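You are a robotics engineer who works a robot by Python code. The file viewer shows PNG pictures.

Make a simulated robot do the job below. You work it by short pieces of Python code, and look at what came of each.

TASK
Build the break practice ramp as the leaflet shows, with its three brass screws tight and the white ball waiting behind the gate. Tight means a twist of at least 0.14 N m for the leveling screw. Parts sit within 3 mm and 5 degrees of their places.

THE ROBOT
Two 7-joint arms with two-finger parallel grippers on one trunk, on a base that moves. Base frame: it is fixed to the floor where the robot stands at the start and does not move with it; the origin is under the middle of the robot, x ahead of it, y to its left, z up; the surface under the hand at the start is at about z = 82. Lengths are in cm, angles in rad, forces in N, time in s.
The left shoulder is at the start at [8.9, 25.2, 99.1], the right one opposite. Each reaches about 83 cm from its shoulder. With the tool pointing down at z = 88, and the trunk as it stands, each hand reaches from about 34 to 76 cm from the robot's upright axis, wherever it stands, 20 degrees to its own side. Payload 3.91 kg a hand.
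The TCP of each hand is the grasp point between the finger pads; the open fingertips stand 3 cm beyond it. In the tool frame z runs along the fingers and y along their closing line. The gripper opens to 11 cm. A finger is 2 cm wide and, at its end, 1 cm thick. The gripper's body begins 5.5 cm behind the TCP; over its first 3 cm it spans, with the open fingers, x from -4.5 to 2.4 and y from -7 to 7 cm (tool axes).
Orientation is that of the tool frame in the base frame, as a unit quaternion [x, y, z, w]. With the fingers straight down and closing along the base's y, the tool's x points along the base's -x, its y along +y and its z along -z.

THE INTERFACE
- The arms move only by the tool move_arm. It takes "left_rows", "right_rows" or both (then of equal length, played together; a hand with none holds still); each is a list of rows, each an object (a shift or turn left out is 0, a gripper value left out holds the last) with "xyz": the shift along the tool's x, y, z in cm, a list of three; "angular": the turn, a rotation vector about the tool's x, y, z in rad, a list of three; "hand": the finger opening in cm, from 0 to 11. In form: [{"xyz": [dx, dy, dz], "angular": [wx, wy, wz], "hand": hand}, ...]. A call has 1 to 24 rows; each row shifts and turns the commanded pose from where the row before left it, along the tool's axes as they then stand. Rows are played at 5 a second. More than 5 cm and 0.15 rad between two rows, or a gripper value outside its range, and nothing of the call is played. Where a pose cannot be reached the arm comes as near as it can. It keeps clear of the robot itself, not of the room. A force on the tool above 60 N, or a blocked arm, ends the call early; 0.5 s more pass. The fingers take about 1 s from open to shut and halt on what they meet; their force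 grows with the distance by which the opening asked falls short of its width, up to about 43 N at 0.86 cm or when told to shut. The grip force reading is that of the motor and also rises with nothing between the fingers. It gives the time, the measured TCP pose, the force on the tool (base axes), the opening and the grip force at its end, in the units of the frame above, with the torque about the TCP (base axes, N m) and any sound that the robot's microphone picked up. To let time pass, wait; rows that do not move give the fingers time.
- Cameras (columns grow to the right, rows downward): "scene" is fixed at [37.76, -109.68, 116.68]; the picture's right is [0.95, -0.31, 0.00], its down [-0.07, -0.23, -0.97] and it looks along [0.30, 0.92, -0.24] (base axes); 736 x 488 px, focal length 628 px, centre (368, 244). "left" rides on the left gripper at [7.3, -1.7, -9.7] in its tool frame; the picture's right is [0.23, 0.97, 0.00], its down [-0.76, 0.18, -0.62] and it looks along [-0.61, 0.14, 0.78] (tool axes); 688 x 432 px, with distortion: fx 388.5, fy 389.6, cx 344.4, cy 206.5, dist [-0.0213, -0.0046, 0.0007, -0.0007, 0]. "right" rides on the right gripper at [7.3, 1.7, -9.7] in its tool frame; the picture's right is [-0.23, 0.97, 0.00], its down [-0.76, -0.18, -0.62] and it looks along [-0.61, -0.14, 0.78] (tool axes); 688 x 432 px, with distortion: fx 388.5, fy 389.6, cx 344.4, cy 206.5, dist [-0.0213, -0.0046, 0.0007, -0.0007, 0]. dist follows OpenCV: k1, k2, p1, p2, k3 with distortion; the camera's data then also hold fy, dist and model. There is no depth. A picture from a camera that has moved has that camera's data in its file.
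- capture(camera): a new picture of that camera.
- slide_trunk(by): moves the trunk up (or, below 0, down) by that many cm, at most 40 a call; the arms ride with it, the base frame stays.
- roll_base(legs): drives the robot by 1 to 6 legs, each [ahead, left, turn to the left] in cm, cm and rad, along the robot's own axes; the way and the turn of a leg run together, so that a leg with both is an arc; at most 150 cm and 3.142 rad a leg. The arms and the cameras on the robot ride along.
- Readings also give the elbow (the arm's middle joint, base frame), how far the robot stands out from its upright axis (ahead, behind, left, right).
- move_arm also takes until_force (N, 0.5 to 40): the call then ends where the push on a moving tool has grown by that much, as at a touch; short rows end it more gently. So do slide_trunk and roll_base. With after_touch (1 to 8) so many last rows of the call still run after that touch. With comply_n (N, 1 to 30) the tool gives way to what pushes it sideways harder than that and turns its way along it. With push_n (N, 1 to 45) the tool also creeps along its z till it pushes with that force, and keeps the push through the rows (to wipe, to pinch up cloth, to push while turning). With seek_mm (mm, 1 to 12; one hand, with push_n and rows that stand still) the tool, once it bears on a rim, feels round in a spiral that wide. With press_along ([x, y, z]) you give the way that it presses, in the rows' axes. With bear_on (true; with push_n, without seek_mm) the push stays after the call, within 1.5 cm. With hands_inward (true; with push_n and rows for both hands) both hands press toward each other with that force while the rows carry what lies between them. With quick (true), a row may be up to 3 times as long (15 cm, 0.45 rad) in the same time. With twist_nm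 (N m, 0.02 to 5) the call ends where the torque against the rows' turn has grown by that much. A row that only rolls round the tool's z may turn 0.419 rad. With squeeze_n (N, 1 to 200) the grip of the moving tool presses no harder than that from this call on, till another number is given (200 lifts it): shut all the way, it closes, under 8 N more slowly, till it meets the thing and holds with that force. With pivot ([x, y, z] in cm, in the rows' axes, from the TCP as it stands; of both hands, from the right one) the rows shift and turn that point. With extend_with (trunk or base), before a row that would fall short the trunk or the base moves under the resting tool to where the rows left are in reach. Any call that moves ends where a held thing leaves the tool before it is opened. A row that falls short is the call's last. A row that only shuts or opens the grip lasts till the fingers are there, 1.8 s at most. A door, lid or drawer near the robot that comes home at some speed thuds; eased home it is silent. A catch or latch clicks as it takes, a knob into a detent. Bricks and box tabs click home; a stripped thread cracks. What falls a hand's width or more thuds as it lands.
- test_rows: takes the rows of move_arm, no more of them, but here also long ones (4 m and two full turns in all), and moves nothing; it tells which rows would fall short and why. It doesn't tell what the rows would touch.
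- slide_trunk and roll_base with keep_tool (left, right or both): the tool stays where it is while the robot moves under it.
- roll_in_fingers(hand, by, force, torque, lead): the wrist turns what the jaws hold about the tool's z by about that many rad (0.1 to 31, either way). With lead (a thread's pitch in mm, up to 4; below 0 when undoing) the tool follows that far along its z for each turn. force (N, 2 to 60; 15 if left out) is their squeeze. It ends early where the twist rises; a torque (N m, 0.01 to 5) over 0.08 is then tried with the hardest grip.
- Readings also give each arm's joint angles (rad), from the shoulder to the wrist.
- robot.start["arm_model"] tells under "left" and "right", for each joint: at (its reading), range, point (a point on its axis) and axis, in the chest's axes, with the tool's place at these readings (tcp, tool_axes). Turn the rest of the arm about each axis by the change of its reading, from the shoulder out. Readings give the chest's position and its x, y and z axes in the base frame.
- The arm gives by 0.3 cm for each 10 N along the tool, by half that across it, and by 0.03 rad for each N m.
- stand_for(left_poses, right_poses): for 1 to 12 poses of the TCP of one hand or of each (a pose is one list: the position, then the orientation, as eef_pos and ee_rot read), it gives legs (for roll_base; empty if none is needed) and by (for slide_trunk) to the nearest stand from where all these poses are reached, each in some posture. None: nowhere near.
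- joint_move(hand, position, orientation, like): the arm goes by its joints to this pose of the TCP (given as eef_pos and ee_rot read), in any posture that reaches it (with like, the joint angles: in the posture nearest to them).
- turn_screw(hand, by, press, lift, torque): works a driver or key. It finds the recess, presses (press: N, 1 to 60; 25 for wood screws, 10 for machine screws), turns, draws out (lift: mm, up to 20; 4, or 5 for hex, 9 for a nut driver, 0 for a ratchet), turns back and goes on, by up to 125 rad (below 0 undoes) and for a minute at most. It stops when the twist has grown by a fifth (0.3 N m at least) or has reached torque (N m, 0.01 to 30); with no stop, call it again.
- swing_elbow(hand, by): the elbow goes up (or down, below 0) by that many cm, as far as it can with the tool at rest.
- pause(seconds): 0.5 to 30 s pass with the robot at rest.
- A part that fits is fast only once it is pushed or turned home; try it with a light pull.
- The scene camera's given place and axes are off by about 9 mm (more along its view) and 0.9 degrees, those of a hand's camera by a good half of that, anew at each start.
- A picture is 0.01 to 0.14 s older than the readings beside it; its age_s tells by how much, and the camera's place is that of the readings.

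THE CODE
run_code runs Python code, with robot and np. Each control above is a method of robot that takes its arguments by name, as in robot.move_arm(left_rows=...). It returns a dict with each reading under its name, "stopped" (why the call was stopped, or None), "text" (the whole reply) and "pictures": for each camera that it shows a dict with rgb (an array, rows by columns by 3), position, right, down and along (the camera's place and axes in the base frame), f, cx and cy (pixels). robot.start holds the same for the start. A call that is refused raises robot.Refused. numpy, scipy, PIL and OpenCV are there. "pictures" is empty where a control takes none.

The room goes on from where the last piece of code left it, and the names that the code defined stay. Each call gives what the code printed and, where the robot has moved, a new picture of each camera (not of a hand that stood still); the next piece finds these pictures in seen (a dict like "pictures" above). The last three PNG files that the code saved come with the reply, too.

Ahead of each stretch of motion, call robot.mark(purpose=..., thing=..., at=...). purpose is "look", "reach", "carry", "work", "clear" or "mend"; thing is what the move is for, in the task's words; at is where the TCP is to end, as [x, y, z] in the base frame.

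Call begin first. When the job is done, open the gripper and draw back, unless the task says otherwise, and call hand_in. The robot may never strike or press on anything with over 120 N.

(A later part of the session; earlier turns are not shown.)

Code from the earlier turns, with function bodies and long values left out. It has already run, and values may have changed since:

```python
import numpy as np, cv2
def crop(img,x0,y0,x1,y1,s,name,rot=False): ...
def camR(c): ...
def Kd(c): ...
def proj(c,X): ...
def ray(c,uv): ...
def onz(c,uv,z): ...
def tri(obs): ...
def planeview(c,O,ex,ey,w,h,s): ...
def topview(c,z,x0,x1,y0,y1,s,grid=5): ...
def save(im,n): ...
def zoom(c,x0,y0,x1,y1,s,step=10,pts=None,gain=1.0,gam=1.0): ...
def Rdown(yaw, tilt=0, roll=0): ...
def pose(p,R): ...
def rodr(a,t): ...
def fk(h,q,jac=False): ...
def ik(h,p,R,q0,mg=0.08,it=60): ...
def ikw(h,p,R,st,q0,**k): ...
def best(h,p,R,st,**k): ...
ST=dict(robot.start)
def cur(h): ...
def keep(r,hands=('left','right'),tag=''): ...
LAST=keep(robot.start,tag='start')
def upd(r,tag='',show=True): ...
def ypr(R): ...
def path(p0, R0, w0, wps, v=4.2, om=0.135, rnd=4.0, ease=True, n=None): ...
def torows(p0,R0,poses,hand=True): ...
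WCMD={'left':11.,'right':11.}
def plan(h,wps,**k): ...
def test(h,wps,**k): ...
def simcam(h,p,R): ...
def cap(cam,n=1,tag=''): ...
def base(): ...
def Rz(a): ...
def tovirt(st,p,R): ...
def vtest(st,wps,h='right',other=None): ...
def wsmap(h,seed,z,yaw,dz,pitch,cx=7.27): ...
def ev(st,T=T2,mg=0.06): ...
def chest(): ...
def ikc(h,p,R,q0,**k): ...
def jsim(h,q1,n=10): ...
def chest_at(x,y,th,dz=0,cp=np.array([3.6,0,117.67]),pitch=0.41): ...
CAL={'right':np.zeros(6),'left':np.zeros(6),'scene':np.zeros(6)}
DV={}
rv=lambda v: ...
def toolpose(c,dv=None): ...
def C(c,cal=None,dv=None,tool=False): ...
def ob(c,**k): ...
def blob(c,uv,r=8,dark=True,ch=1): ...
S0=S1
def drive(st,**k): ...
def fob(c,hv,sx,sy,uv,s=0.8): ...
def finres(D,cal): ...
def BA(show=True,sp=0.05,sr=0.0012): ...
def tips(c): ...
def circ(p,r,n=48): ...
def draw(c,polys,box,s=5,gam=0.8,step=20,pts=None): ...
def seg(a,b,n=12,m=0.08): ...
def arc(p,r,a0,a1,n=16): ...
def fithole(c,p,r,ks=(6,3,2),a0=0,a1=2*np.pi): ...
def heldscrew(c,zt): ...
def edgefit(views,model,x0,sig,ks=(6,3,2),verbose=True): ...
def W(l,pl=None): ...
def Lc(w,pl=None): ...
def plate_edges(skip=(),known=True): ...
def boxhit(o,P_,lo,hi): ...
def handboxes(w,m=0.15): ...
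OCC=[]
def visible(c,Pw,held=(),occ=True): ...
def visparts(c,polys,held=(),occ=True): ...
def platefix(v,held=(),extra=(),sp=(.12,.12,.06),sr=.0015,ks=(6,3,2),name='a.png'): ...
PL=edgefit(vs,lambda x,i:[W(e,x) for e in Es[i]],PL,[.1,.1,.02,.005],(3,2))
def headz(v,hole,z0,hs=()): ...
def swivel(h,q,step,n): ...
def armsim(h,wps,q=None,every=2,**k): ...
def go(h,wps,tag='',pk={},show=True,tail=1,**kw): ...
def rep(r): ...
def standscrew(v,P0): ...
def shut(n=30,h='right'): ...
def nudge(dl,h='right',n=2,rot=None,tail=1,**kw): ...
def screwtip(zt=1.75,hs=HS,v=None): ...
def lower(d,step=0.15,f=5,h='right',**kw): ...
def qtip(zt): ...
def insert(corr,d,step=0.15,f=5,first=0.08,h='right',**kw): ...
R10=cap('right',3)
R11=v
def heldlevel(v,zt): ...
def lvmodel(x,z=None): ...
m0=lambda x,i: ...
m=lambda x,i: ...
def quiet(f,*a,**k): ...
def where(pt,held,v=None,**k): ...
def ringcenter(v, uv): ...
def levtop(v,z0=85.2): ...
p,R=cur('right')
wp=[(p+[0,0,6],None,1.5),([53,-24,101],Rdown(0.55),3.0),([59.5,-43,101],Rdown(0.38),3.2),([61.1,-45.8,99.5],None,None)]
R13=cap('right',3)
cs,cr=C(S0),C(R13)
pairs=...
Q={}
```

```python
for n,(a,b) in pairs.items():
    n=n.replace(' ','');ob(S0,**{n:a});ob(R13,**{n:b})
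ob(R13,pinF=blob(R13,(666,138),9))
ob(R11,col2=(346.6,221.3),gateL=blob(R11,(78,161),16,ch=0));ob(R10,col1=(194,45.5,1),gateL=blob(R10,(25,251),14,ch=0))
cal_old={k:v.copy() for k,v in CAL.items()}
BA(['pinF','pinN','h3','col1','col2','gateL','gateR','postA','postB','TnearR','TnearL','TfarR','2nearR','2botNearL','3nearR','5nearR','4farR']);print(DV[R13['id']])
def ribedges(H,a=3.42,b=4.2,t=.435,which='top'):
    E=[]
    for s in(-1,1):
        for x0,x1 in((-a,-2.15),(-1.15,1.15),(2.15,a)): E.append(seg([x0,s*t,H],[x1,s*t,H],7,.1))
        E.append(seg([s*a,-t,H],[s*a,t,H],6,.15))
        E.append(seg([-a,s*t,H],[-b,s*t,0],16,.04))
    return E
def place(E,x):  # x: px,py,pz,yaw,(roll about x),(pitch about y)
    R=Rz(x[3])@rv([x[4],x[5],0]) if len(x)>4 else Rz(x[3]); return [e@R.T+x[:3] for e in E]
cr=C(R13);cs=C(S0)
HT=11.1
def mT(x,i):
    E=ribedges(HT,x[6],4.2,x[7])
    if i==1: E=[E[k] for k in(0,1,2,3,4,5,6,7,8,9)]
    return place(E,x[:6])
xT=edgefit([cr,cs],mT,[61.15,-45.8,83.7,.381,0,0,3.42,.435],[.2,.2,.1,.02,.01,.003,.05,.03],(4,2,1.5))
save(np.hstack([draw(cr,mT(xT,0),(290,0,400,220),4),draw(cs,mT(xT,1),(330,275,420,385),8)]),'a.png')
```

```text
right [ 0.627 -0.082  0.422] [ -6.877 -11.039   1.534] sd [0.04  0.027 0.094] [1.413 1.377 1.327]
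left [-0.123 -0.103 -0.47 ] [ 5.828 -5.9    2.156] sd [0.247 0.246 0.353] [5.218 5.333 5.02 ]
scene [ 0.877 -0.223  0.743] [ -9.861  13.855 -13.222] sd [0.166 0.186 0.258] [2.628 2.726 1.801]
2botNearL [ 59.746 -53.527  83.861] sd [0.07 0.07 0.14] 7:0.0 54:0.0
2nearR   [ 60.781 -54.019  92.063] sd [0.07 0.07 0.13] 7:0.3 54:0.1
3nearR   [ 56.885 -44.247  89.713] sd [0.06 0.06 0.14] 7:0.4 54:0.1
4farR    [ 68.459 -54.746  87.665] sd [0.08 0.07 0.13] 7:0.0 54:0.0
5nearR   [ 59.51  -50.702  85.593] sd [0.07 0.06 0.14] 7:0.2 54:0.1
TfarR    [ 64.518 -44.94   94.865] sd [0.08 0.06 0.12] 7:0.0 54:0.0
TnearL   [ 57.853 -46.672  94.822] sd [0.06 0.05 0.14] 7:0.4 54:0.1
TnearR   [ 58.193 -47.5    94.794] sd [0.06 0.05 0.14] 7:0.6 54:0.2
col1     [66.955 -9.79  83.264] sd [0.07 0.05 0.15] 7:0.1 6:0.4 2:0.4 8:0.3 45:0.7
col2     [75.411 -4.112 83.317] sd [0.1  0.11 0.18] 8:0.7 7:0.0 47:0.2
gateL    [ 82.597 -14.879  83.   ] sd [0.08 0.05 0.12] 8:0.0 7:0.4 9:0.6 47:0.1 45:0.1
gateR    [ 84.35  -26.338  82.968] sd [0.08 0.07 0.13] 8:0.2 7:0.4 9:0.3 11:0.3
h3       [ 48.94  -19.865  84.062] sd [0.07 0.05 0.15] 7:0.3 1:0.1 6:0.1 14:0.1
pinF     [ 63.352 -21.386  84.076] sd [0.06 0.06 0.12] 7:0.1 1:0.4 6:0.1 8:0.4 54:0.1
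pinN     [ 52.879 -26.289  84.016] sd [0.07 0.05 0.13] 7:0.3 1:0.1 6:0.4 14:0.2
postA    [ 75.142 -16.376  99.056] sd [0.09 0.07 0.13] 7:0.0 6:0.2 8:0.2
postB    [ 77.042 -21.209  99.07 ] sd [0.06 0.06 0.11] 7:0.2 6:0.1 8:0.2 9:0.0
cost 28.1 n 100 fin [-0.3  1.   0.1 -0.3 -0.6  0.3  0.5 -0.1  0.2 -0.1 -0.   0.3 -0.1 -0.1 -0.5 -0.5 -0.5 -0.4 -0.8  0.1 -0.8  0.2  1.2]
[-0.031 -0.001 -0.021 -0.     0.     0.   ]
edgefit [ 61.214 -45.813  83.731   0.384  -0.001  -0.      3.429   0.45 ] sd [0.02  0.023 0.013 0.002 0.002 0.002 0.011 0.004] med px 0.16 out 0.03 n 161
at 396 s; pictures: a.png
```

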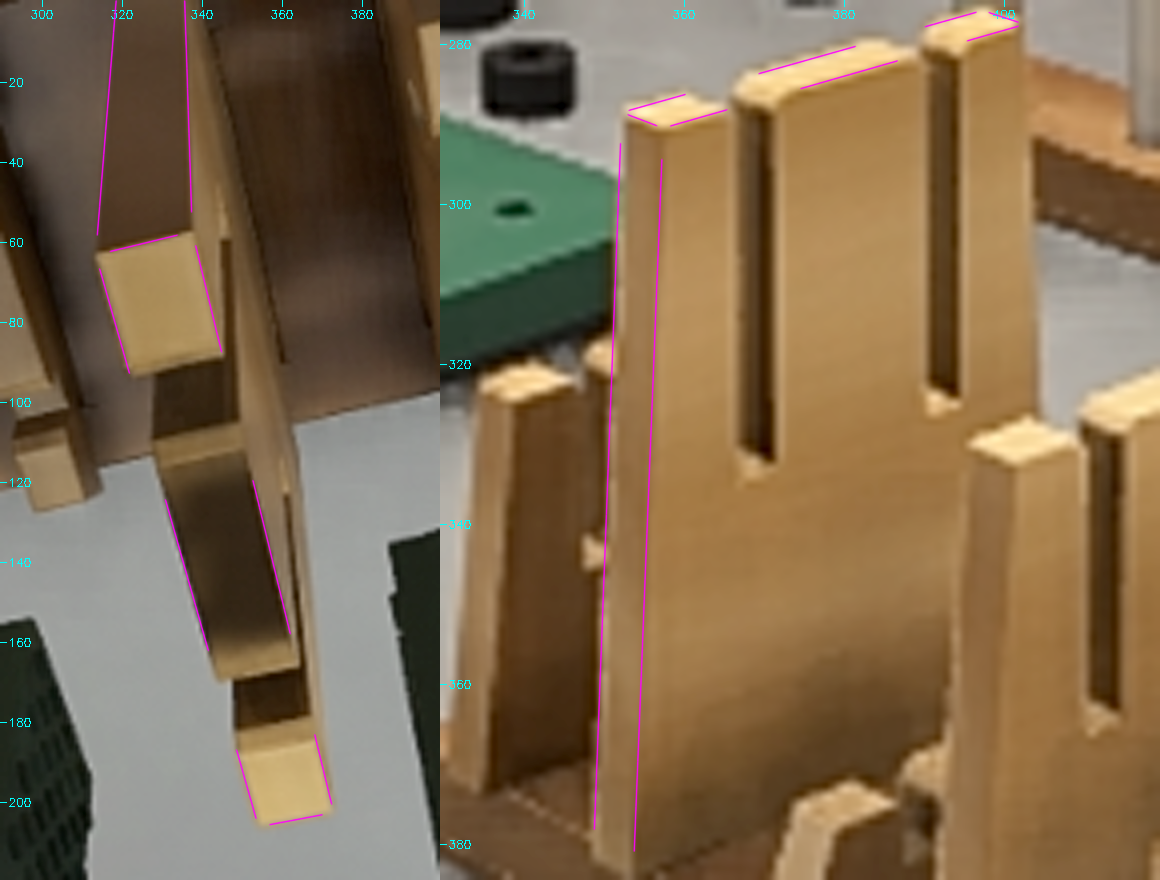

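```python
def pickrib(x,ztcp,lift=2.6):
    p,R=cur('right')
    r=go('right',[([x[0],x[1],min(p[2]-0.5,ztcp+3.5)],Rdown(x[3]),2.6),([x[0],x[1],ztcp],None,2.2)],pk=dict(v=1.3,rnd=1))
    print('offset at grip',(np.array(x[:2])-cur('right')[0][:2]))
    shut(40); g=cur('right')[0].copy()
    assert 0.6<ST['right_gripper_width']<1.0
    r=go('right',[(g+[0,0,lift],None,None)],pk=dict(v=0.8),tail=2); return g
g=pickrib(xT,94.3)
R14=cap('right',3);S12=cap('scene',4)
save(np.hstack([zoom(S0,320,250,490,445,3.6,10),zoom(S12,320,250,490,445,3.6,10)]),'a.png')
```

```text
t=397.5 stopped=None
 right p=[ 60.95 -45.61  94.24] ypr=[ 0.382  0.002 -0.002] w=2.33 g=0.0 F=[-0.4, 0.4, -0.2] T=[0.01, 0.01, 0.02]
  q [1.559, 1.887, -1.377, 2.053, 1.587, -1.328, 0.398] elbow [37.94, -64.42, 120.57]
offset at grip [ 0.264 -0.203]
t=398.3 stopped=None
 right p=[ 60.91 -45.67  94.3 ] ypr=[ 0.382  0.001 -0.004] w=0.82 g=42.7 F=[0.5, -0.6, -0.2] T=[-0.11, -0.03, -0.01]
  > right_mean force: [0.4, -0.62, -0.26]
t=399.8 stopped=None
 right p=[ 60.9  -45.66  96.83] ypr=[ 0.382 -0.    -0.002] w=0.82 g=43.2 F=[-0.3, 0.4, -0.7] T=[-0.02, -0.02, -0.01]
  > right_mean force: [0.49, -0.22, -0.57]
  q [1.583, 1.909, -1.297, 2.059, 1.635, -1.412, 0.386] elbow [37.14, -64.78, 120.67]
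at 400 s; pictures: scene, right, a.png
```

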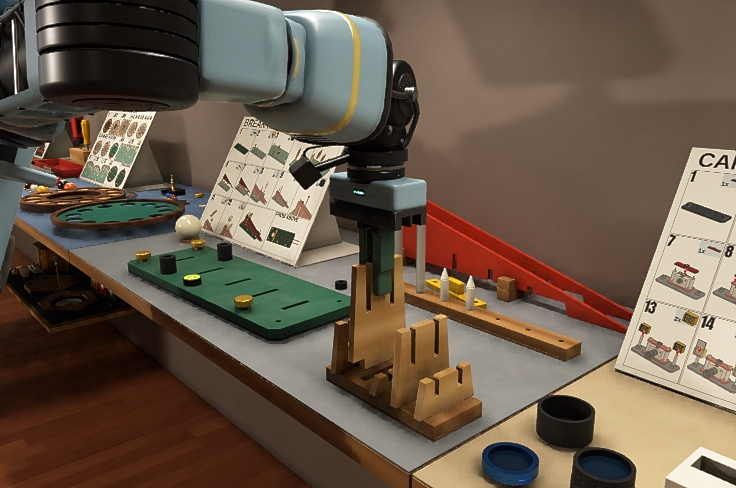

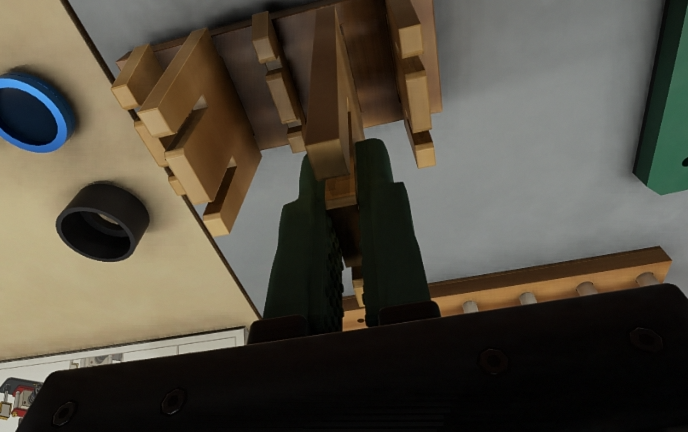

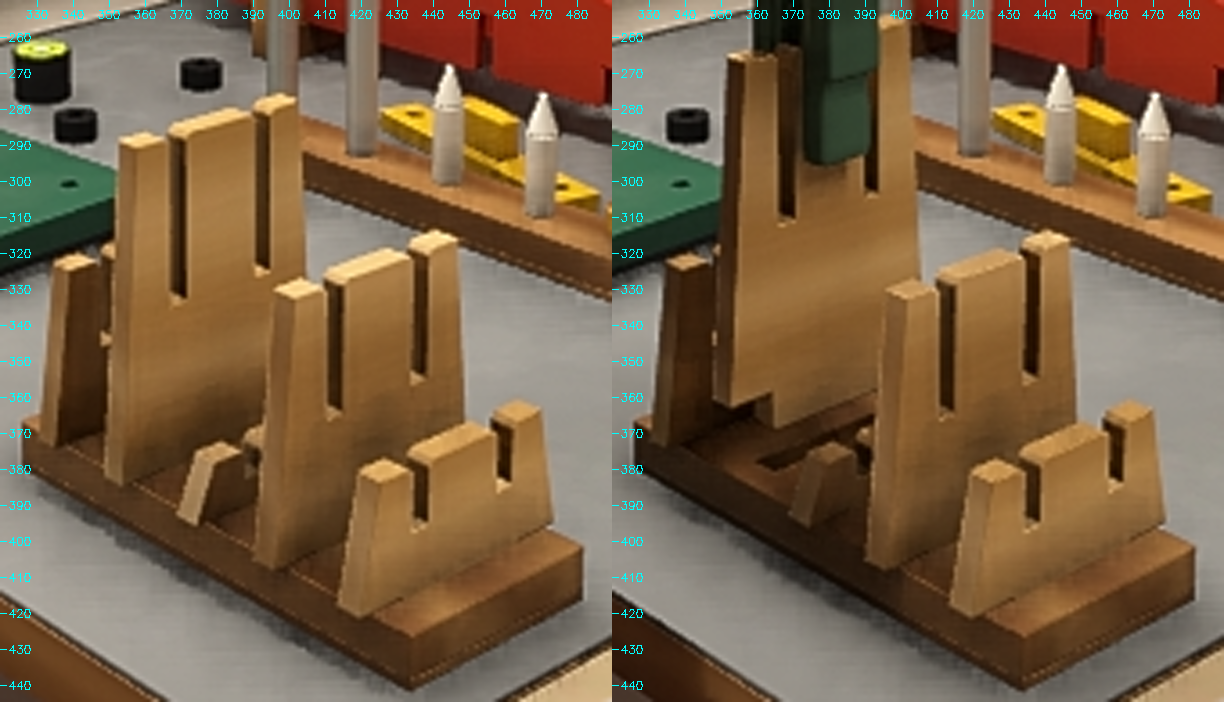

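```python
ct=C(R14,tool=True)
D0=np.diag([-1,1,-1.])
def ribtool(x):  # rib frame -> tool frame; x: tx,ty,tz(top centre in tool), yaw, roll, pitch
    return np.array(x[:3]),rv([x[4],x[5],x[3]])@D0
def ribpts(x,H,P_):
    t,R=ribtool(x); return (np.array(P_,float)-[0,0,H])@R.T+t
def heldrib_edges(H,a=3.43,b=4.2,t=.45):
    return [seg([-a,s*t,H],[-b,s*t,0],24,.04) for s in(-1,1)]+[seg([-a,-t,H],[-a,t,H],8,.15),seg([-b,-t,0],[-b,t,0],8,.15),seg([-2.15,-t,H],[-2.15,t,H],6,.15)]
x0=[-0.23,0,-0.53,0,0,0]
save(draw(ct,[ribpts(x0,HT,e) for e in heldrib_edges(HT)],(280,0,400,260),4.5,gam=.7),'a.png')
cs=C(S12);tp,tR=toolpose(R14)
out=[[-3.43,-.45,HT],[-4.2,-.45,0],[-2.45,-.45,0],[-2.45,-.45,-1.3],[2.45,-.45,-1.3],[2.45,-.45,0],[4.2,-.45,0],[3.43,-.45,HT]]
save(draw(cs,[ribpts(x0,HT,out)@tR.T+tp],(335,245,425,390),8,step=10,gam=.7),'b.png')
```

```text
at 400 s; pictures: a.png, b.png
```

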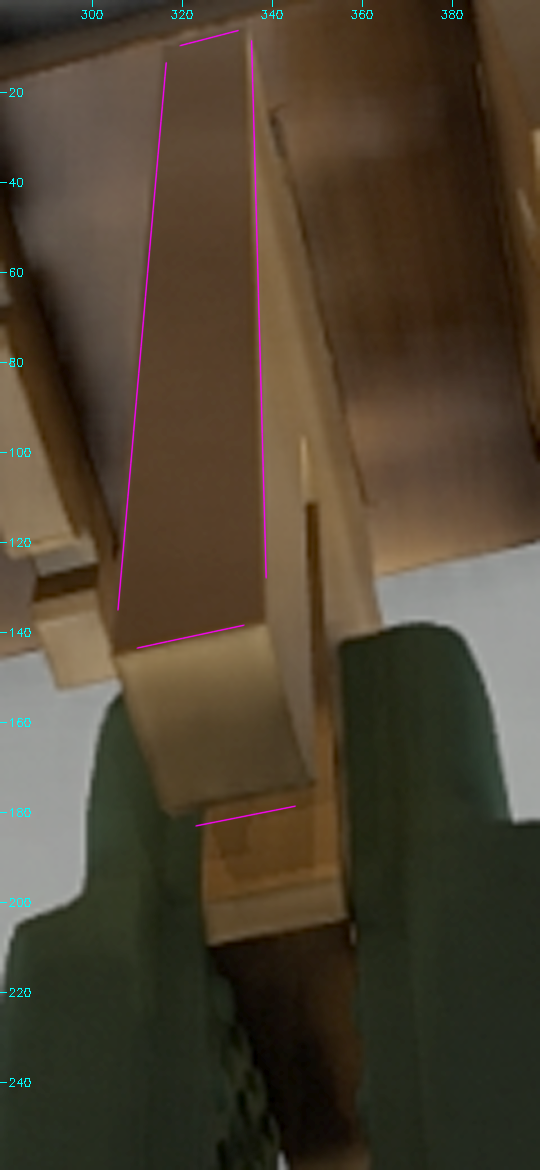

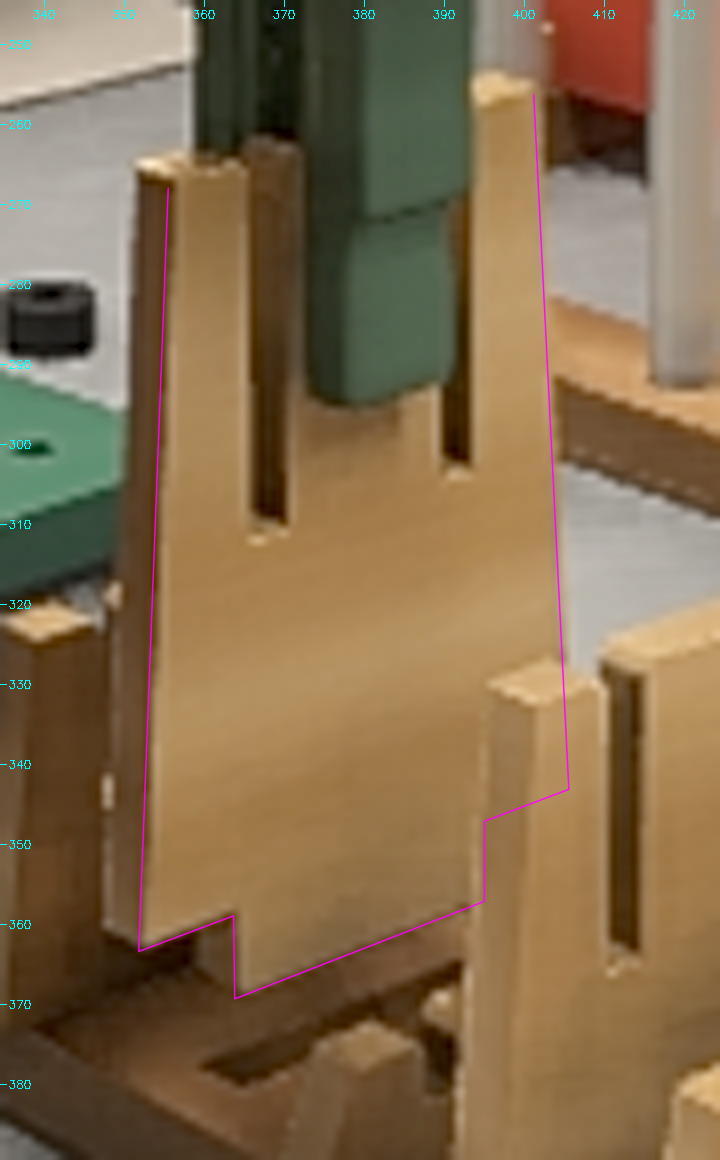

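```python
def heldrib(v,H,x0,name=None):
    ct=C(v,tool=True);E=heldrib_edges(H)[:4]
    x=edgefit([ct],lambda x,i:[ribpts(x,H,e) for e in E],x0,[.15,.03,.08,.003,.005,.01],(4,2,1.5))
    if name: save(draw(ct,[ribpts(x,H,e) for e in E],(270,0,410,260),4,gam=.7),name)
    return x
def ribbox(x,H): return [([x[0]-4.3,-.55,x[2]],[x[0]+4.3,.55,x[2]+H]),([x[0]-2.6,-.55,x[2]],[x[0]+2.6,.55,x[2]+H+1.4])]
def ribwhere(x,H,v=None):
    t=where(ribpts(x,H,[[-2.45,0,-1.3],[2.45,0,-1.3],[0,0,H]]),ribbox(x,H),v); return t
xr=heldrib(R14,HT,x0)
p,R=cur('right');RS=Rdown(PL[3]);tb=ribpts(xr,HT,[0,0,-1.3]);print(tb)
tgt=W([0,39,1.6])-RS@tb
wp=[(p+[0,0,7],None,None),([54,-24,104],None,None),(W([0,35,0])*[1,1,0]+[0,0,102],RS,None),(tgt+[0,0,1.5],RS,None),(tgt,RS,None)]
test('right',wp,v=4,rnd=3);armsim('right',wp,every=4)
robot.mark(purpose='carry',thing='tallest rib',at=list(tgt-[0,0,2.9]))
r=go('right',wp,pk=dict(v=4,rnd=3),tail=2)
R15=cap('right',3);xr=heldrib(R15,HT,xr,'b.png');t=ribwhere(xr,HT,R15)
```

```text
edgefit [-0.234 -0.006 -0.526 -0.     0.001  0.011] sd [0.029 0.014 0.059 0.003 0.001 0.002] med px 0.12 out 0.00 n 64
[-0.104 -0.019 11.874]
20 rows: every row is in reach
[ 60.9 -45.7  98.4] elbow [ 36.8 -64.7 120.5] [ 1.6   1.91 -1.26  2.06  1.66 -1.46  0.39] 0.0
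[ 57.9 -36.2 103.9] elbow [ 42.  -62.3 118.7] [ 1.64  1.72 -1.04  2.22  1.73 -1.69  0.74] 0.0
[ 53.  -20.9 103.8] elbow [ 53.5 -50.4 113.8] [ 1.7   1.19 -1.01  2.3   1.69 -1.86  1.3 ] 0.0
[ 47.8  -5.7 102.9] elbow [ 57.7 -33.1 111.6] [ 1.77  0.66 -1.14  2.11  1.57 -1.91  1.6 ] 0.0
[ 42.6   9.1 100.9] elbow [ 53.9 -18.5 111.7] [ 1.82  0.2  -1.27  1.7   1.43 -1.86  1.62] 0.0
[41.5 11.5 97.5] elbow [ 52.5 -16.7 110.2] [ 1.78  0.14 -1.32  1.63  1.37 -1.8   1.61] 0.0
t=404.4 stopped=None
 right p=[41.49 11.19 97.84] ypr=[0.441 0.002 0.002] w=0.82 g=42.9 F=[0.5, 0.3, 0.6] T=[0.01, -0.02, -0.03]
  > right_mean force: [0.09, 0.3, -0.88]
  q [1.892, 0.169, -1.475, 1.641, 1.489, -1.655, 1.627] elbow [53.29, -17.21, 114.16]
edgefit [-0.271 -0.045 -0.495 -0.002 -0.002  0.01 ] sd [0.03  0.015 0.06  0.003 0.001 0.002] med px 0.18 out 0.06 n 64
local [[-2.408 38.81   1.835]
 [ 2.492 38.826  1.797]
 [ 0.139 38.75  14.216]] dv [ 0.037  0.056 -0.12 ] ypr [0.001 0.002 0.004]
at 404 s; pictures: scene, right, b.png, a.png
```

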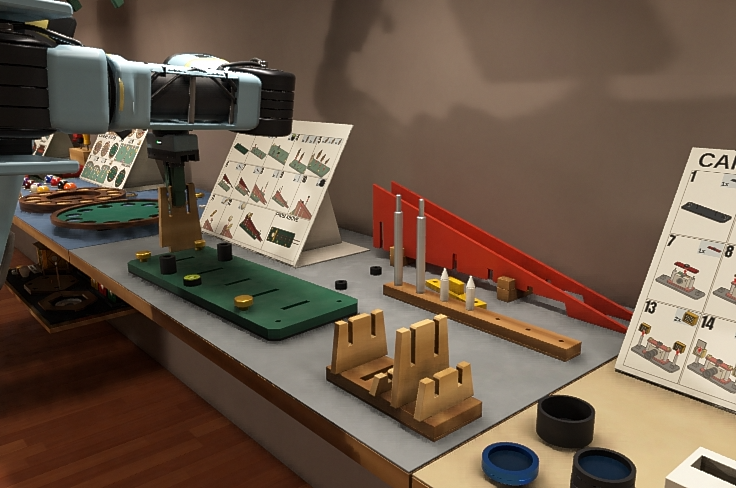

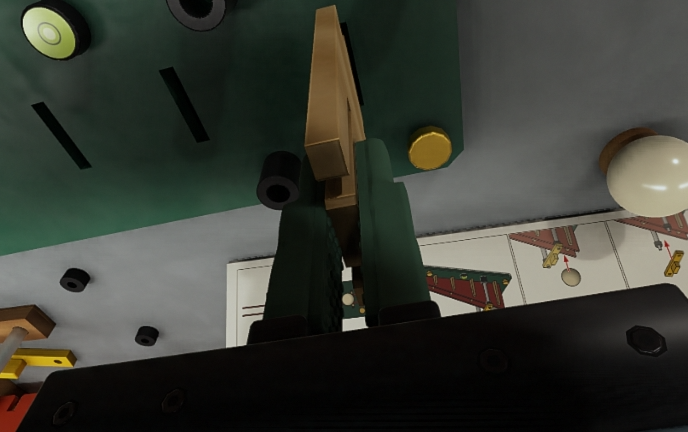

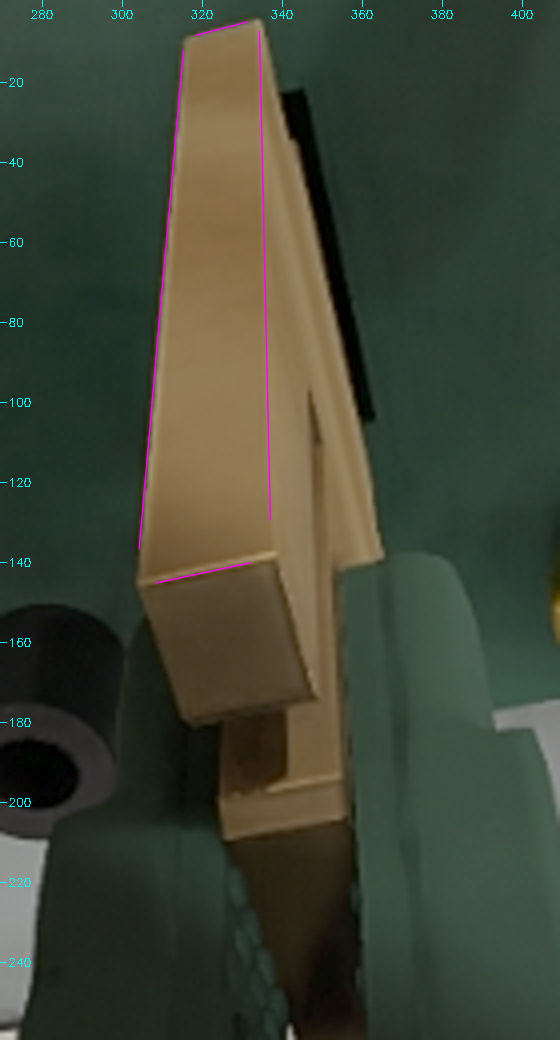

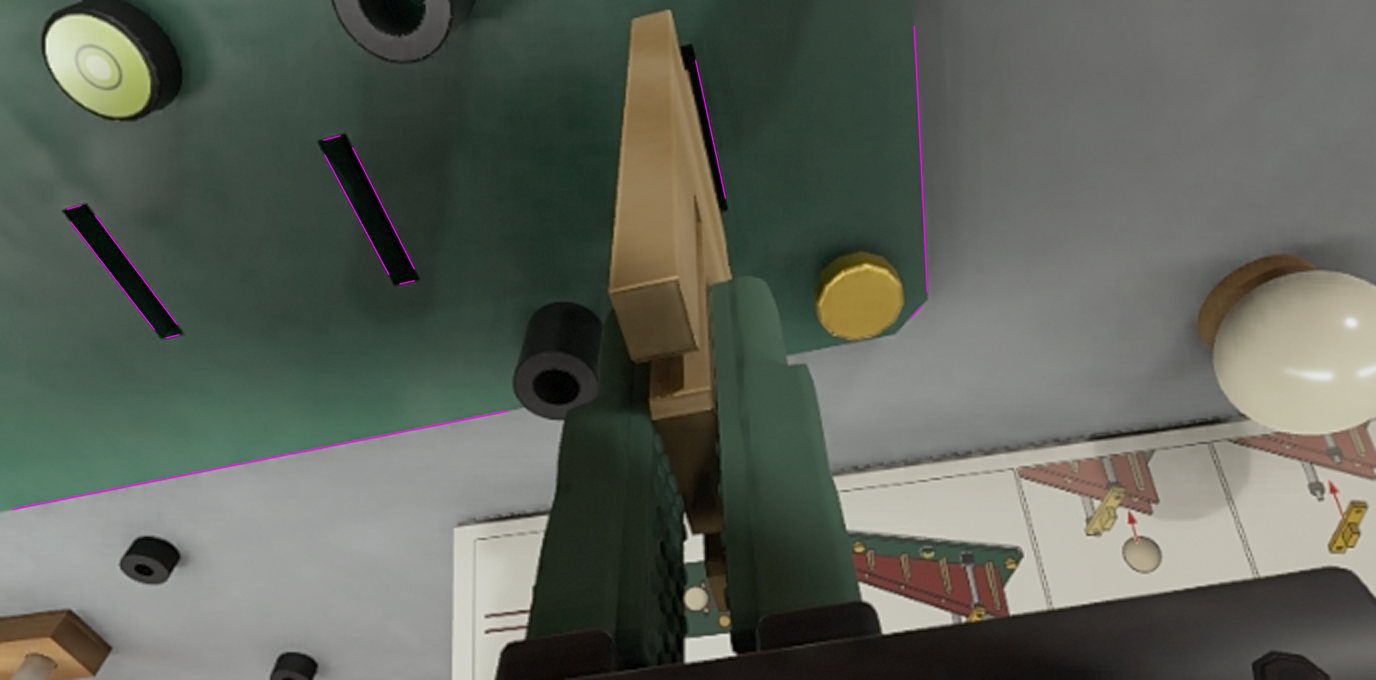

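```python
xr=np.array([-0.25,-0.02,-0.51,0,0,0.009])
def align_rib(xr,H,Y,t,z=0.25):
    m=t[:2].mean(0); yaw=np.arctan2(t[1,1]-t[0,1],t[1,0]-t[0,0]); ax=t[2]-m; ax/=np.linalg.norm(ax)
    rot=np.array([ax[1],-ax[0],-yaw]); rot=np.where(np.abs(rot)>[.006,.008,.004],rot,0)
    arm=m-Lc(toolpose(LAST['right'])[0]); d=np.array([0,Y,z])-m-np.cross(rot,arm)
    print('d',d,'rot',rot); return d,rot
t=ribwhere(xr,HT,R15);d,rot=align_rib(xr,HT,39,t)
r=nudge(d,n=3,rot=rot,tail=2);t=ribwhere(xr,HT)
m=t[:2].mean(0);e=np.array([0,39])-m[:2]
if np.linalg.norm(e)<0.25:
    r=insert(e,1.9,first=0.02,f=8);t=ribwhere(xr,HT)
```

```text
local [[-2.42  38.815  1.848]
 [ 2.48  38.822  1.813]
 [ 0.118 38.775 14.23 ]] dv [ 0.037  0.056 -0.12 ] ypr [0.001 0.002 0.004]
d [-0.03   0.181 -1.581] rot [0. 0. 0.]
t=405.5 stopped=None
 right p=[41.34 11.51 96.17] ypr=[ 0.441  0.002 -0.   ] w=0.82 g=42.8 F=[0.0, -0.1, -0.9] T=[0.0, 0.03, -0.02]
  > right_mean force: [-0.4, -0.08, -0.99]
local [[-2.391 39.089  0.251]
 [ 2.508 39.094  0.215]
 [ 0.152 39.069 12.633]] dv [ 0.093  0.015 -0.048] ypr [0.001 0.001 0.002]
t=407.4 stopped=stopped in row 7 (right hand): the force on the tool changed by as much as was asked; the commanded pose now lies on the row's line, as far along as the tool got
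 right p=[41.27 11.29 95.96] ypr=[ 0.441  0.002 -0.   ] w=0.82 g=43.1 F=[-0.5, 0.4, 1.0] T=[-0.01, 0.03, -0.01]
local [[-2.532 38.945 -0.087]
 [ 2.368 38.95  -0.123]
 [ 0.01  38.92  12.295]] dv [ 0.098  0.04  -0.176] ypr [0.001 0.002 0.002]
at 407 s; pictures: scene, right, a.png
```

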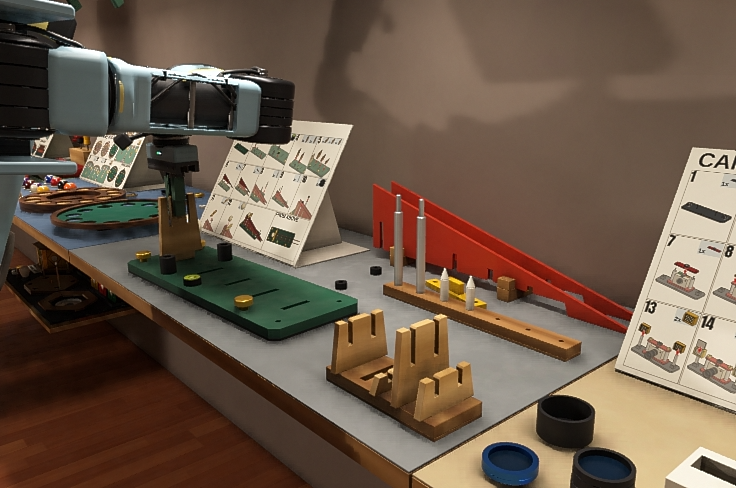

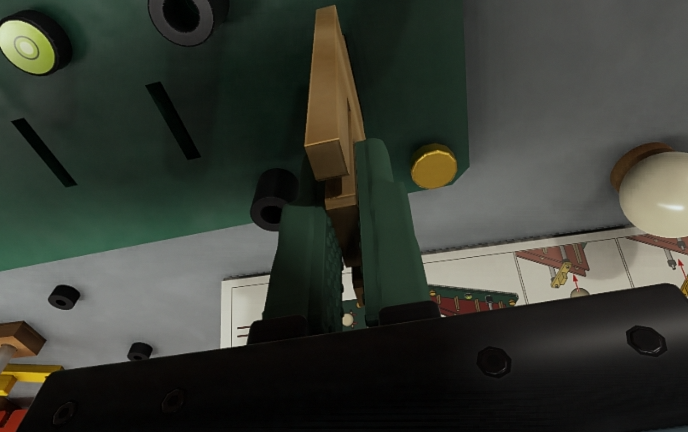

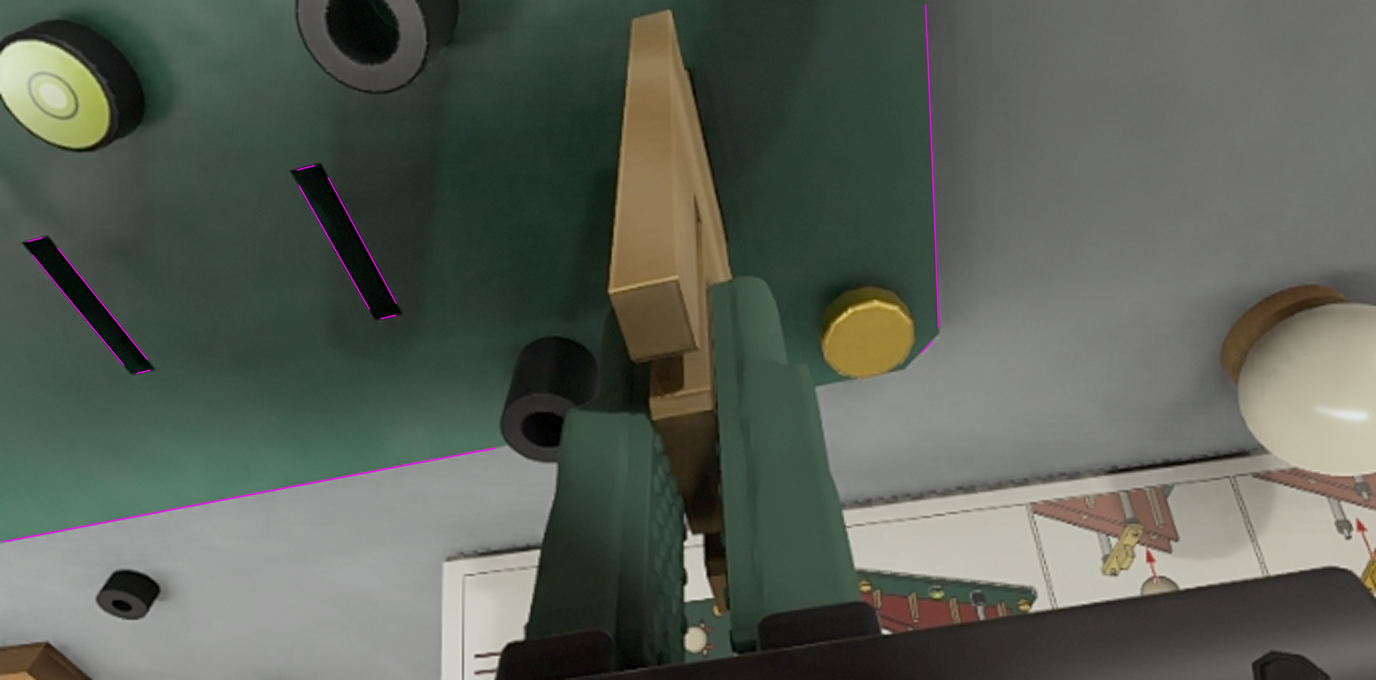

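```python
r=nudge([0.06,0.04,0.05],n=1,tail=0)
r=upd(robot.move_arm(right_rows=[{'xyz':[0,0,0]}]*2,push_n=15,seek_mm=2));t=ribwhere(xr,HT)
```

```text
t=407.8 stopped=None
 right p=[41.5  11.41 95.85] ypr=[ 0.44 -0.    0.  ] w=0.82 g=42.9 F=[0.2, -0.2, -0.9] T=[0.0, 0.01, -0.01]
t=425.6 stopped=None
 right p=[41.21 11.41 94.52] ypr=[ 0.45  -0.001 -0.004] w=0.82 g=43.3 F=[-0.4, -4.9, 8.9] T=[-0.37, -0.13, -0.07]
  > right_mean force: [0.13, -0.97, 7.03]
  > the right tool went since the first touch: [-0.04, 0.08, 0.0]
local [[-2.457 39.008 -1.419]
 [ 2.442 39.061 -1.466]
 [ 0.11  39.072 10.957]] dv [ 0.185  0.095 -0.073] ypr [ 0.011 -0.001 -0.003]
at 426 s; pictures: scene, right, a.png
```

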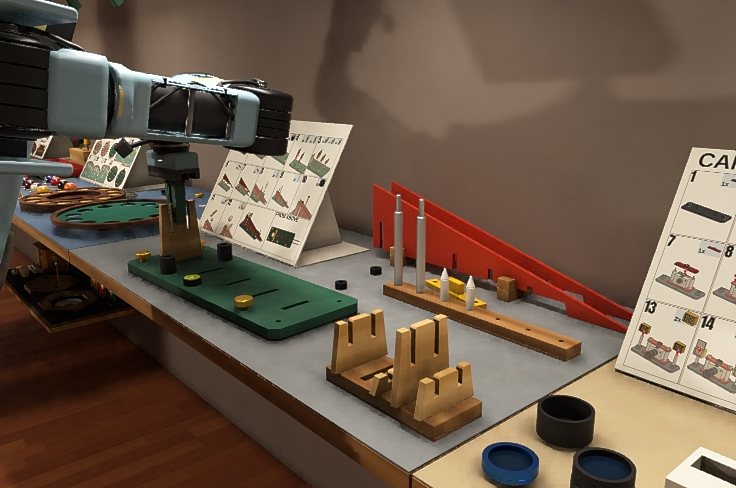

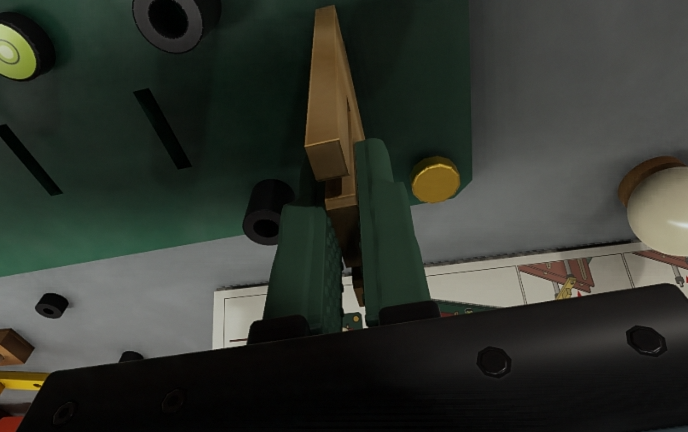

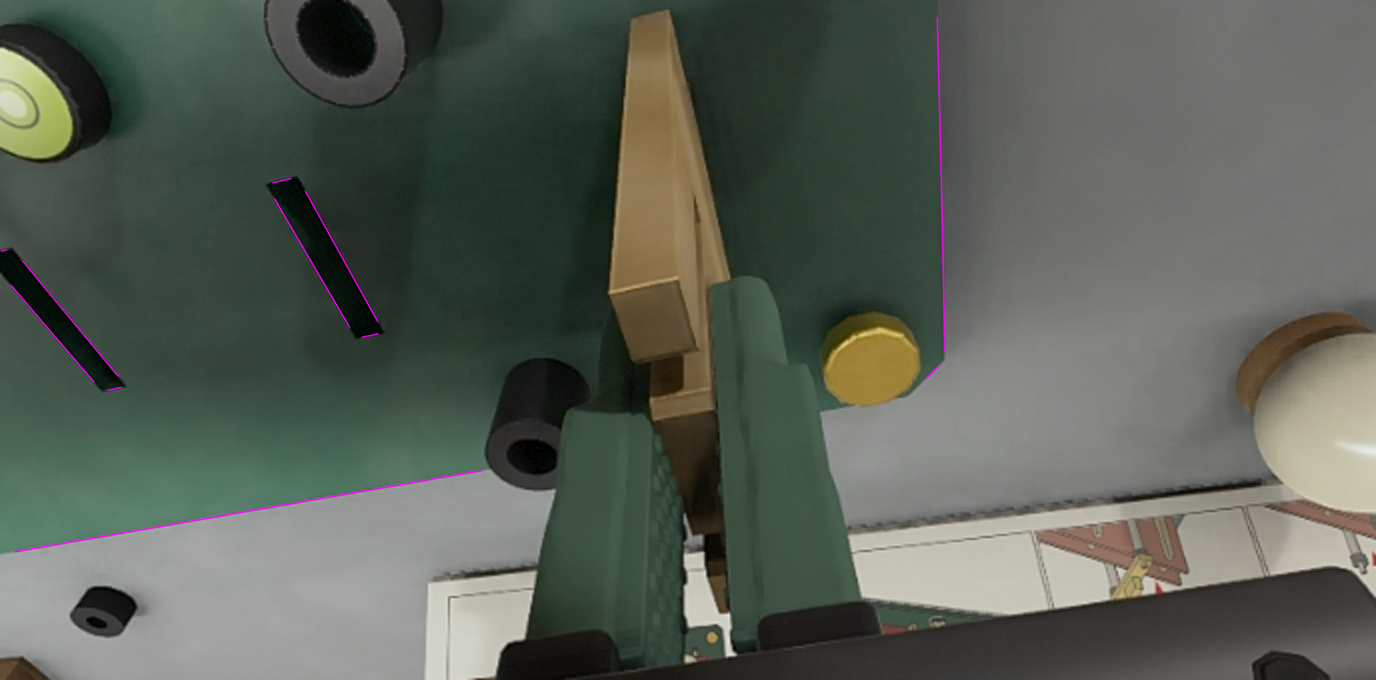

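```python
robot.mark(purpose='work',thing='tallest rib',at=list(cur('right')[0]))
r=nudge([-0.03,-0.07,0.0],n=1,rot=[0,0,-0.009],tail=0)
r=lower(1.2,step=0.12,f=14);t=ribwhere(xr,HT)
r=upd(robot.move_arm(right_rows=[{'xyz':[0,0,-0.06]}]*7,until_force=3));t=ribwhere(xr,HT)
r=upd(robot.pause(seconds=0.5))
```

```text
t=426.0 stopped=None
 right p=[41.21 11.39 94.52] ypr=[ 0.438 -0.    -0.002] w=0.82 g=43.1 F=[-1.2, -3.1, 6.8] T=[-0.18, -0.12, 0.17]
t=427.6 stopped=stopped in row 6 (right hand): the force on the tool changed by as much as was asked; the commanded pose now lies on the row's line, as far along as the tool got
 right p=[41.24 11.42 94.53] ypr=[ 0.436 -0.    -0.002] w=0.82 g=42.9 F=[0.7, -1.3, -0.3] T=[-0.12, -0.04, 0.02]
local [[-2.397 39.056 -1.414]
 [ 2.503 39.044 -1.457]
 [ 0.164 39.071 10.964]] dv [ 0.203  0.111 -0.076] ypr [-0.002  0.    -0.002]
t=429.2 stopped=None
 right p=[41.38 11.4  94.74] ypr=[ 0.431  0.001 -0.004] w=0.82 g=43.1 F=[0.6, -2.9, -2.0] T=[-0.31, -0.02, 0.08]
local [[-2.405 39.052 -1.159]
 [ 2.495 39.014 -1.201]
 [ 0.152 39.079 11.219]] dv [ 0.049  0.133 -0.031] ypr [-0.008  0.    -0.004]
t=429.8 stopped=None
 right p=[41.38 11.4  94.75] ypr=[ 0.431  0.001 -0.004] w=0.82 g=42.6 F=[-0.4, -2.9, -1.8] T=[-0.27, -0.02, 0.11]
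  > right_mean force: [0.18, -2.85, -1.71]
at 430 s; pictures: scene, a.png
```

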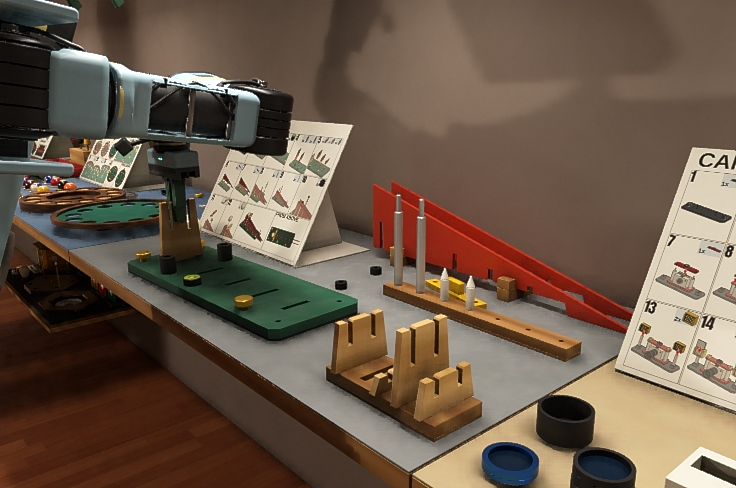

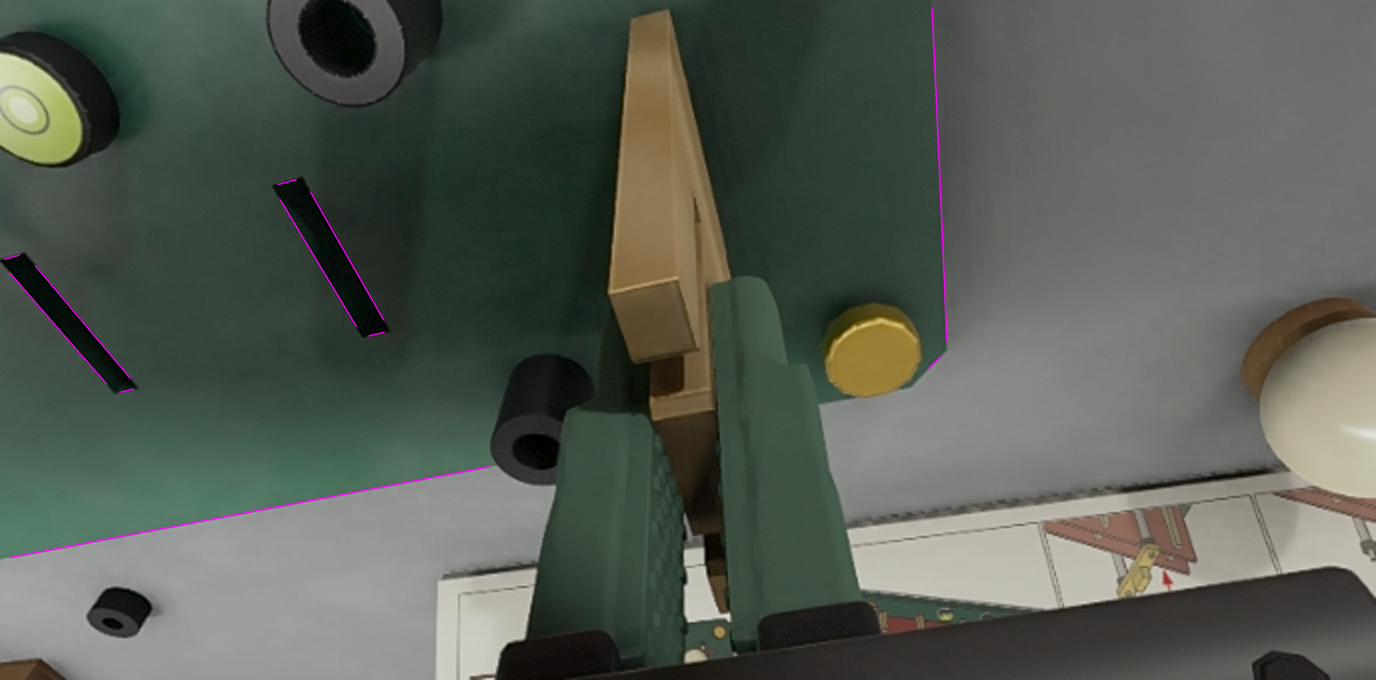

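```python
r=insert([0,-0.03],0.9,step=0.1,f=12,first=0.05);t=ribwhere(xr,HT)
robot.mark(purpose='clear',thing='tallest rib',at=list(cur('right')[0]+[0,0,6]))
r=upd(robot.move_arm(right_rows=[{'hand':2.6}]),show=False);WCMD['right']=2.6
R16=cap('right',2);xr2=heldrib(R16,HT,xr,'b.png');t=ribwhere(xr2,HT,R16)
RK=np.array([61.21,-45.81,83.73,0.384]);RIB={1:(0,11.1),2:(-7.05,8.35),3:(3.52,5.97),4:(-10.57,3.93),5:(-3.52,1.87)}
def ribhome(k): return W([0,RIB[k][0],0],RK)
def toRib(k,via):
    p,R=cur('right');h=ribhome(k);top=83.73+RIB[k][1]
    return [(p+[0,0,5.5],None,None)]+via+[([h[0]-.3,h[1]+.5,top+7],Rdown(.384),None),([h[0],h[1],top+4.3],None,2.6)]
wp=toRib(2,[([47,-3,101],None,None),([56,-28,101],None,None)])
test('right',wp,v=4.2,rnd=3);armsim('right',wp,every=4)
```

```text
t=432.5 stopped=stopped in row 10 (right hand): the force on the tool changed by as much as was asked; the commanded pose now lies on the row's line, as far along as the tool got
 right p=[41.33 11.38 94.52] ypr=[ 0.431  0.002 -0.002] w=0.82 g=43.1 F=[0.3, -0.4, 0.7] T=[-0.2, 0.05, 0.02]
local [[-2.412 39.042 -1.415]
 [ 2.488 39.005 -1.454]
 [ 0.136 39.048 10.965]] dv [ 0.097  0.12  -0.065] ypr [-0.007  0.001 -0.002]
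edgefit [-0.159 -0.053 -0.667 -0.     0.003  0.009] sd [0.029 0.015 0.06  0.003 0.001 0.002] med px 0.32 out 0.06 n 64
local [[-2.426 39.045 -1.275]
 [ 2.474 39.003 -1.29 ]
 [ 0.062 39.035 11.117]] dv [ 0.107  0.168 -0.081] ypr [-0.009  0.006  0.002]
20 rows: every row is in reach
[41.3 11.4 96.2] elbow [ 53.1 -17.1 112.3] [ 1.83  0.16 -1.45  1.63  1.42 -1.68  1.63] 0.0
[ 45.6   0.5 100.8] elbow [ 57.3 -27.5 114.1] [ 1.86  0.5  -1.35  1.98  1.53 -1.76  1.64] 0.0
[ 51.3 -14.9 101. ] elbow [ 56.1 -44.9 114.6] [ 1.82  1.02 -1.28  2.26  1.6  -1.74  1.4 ] 0.0
[ 56.7 -30.3 100.8] elbow [ 46.3 -59.4 117.2] [ 1.75  1.56 -1.24  2.28  1.63 -1.65  0.9 ] 0.0
[ 61.7 -45.9  99.6] elbow [ 37.2 -64.8 119.7] [ 1.71  1.89 -1.33  2.03  1.64 -1.53  0.36] 0.0
[ 63.9 -52.3  96.4] elbow [ 36.1 -65.2 119.9] [ 1.69  1.92 -1.43  1.85  1.63 -1.42  0.15] 0.0
at 433 s; pictures: scene, right, b.png, a.png
```

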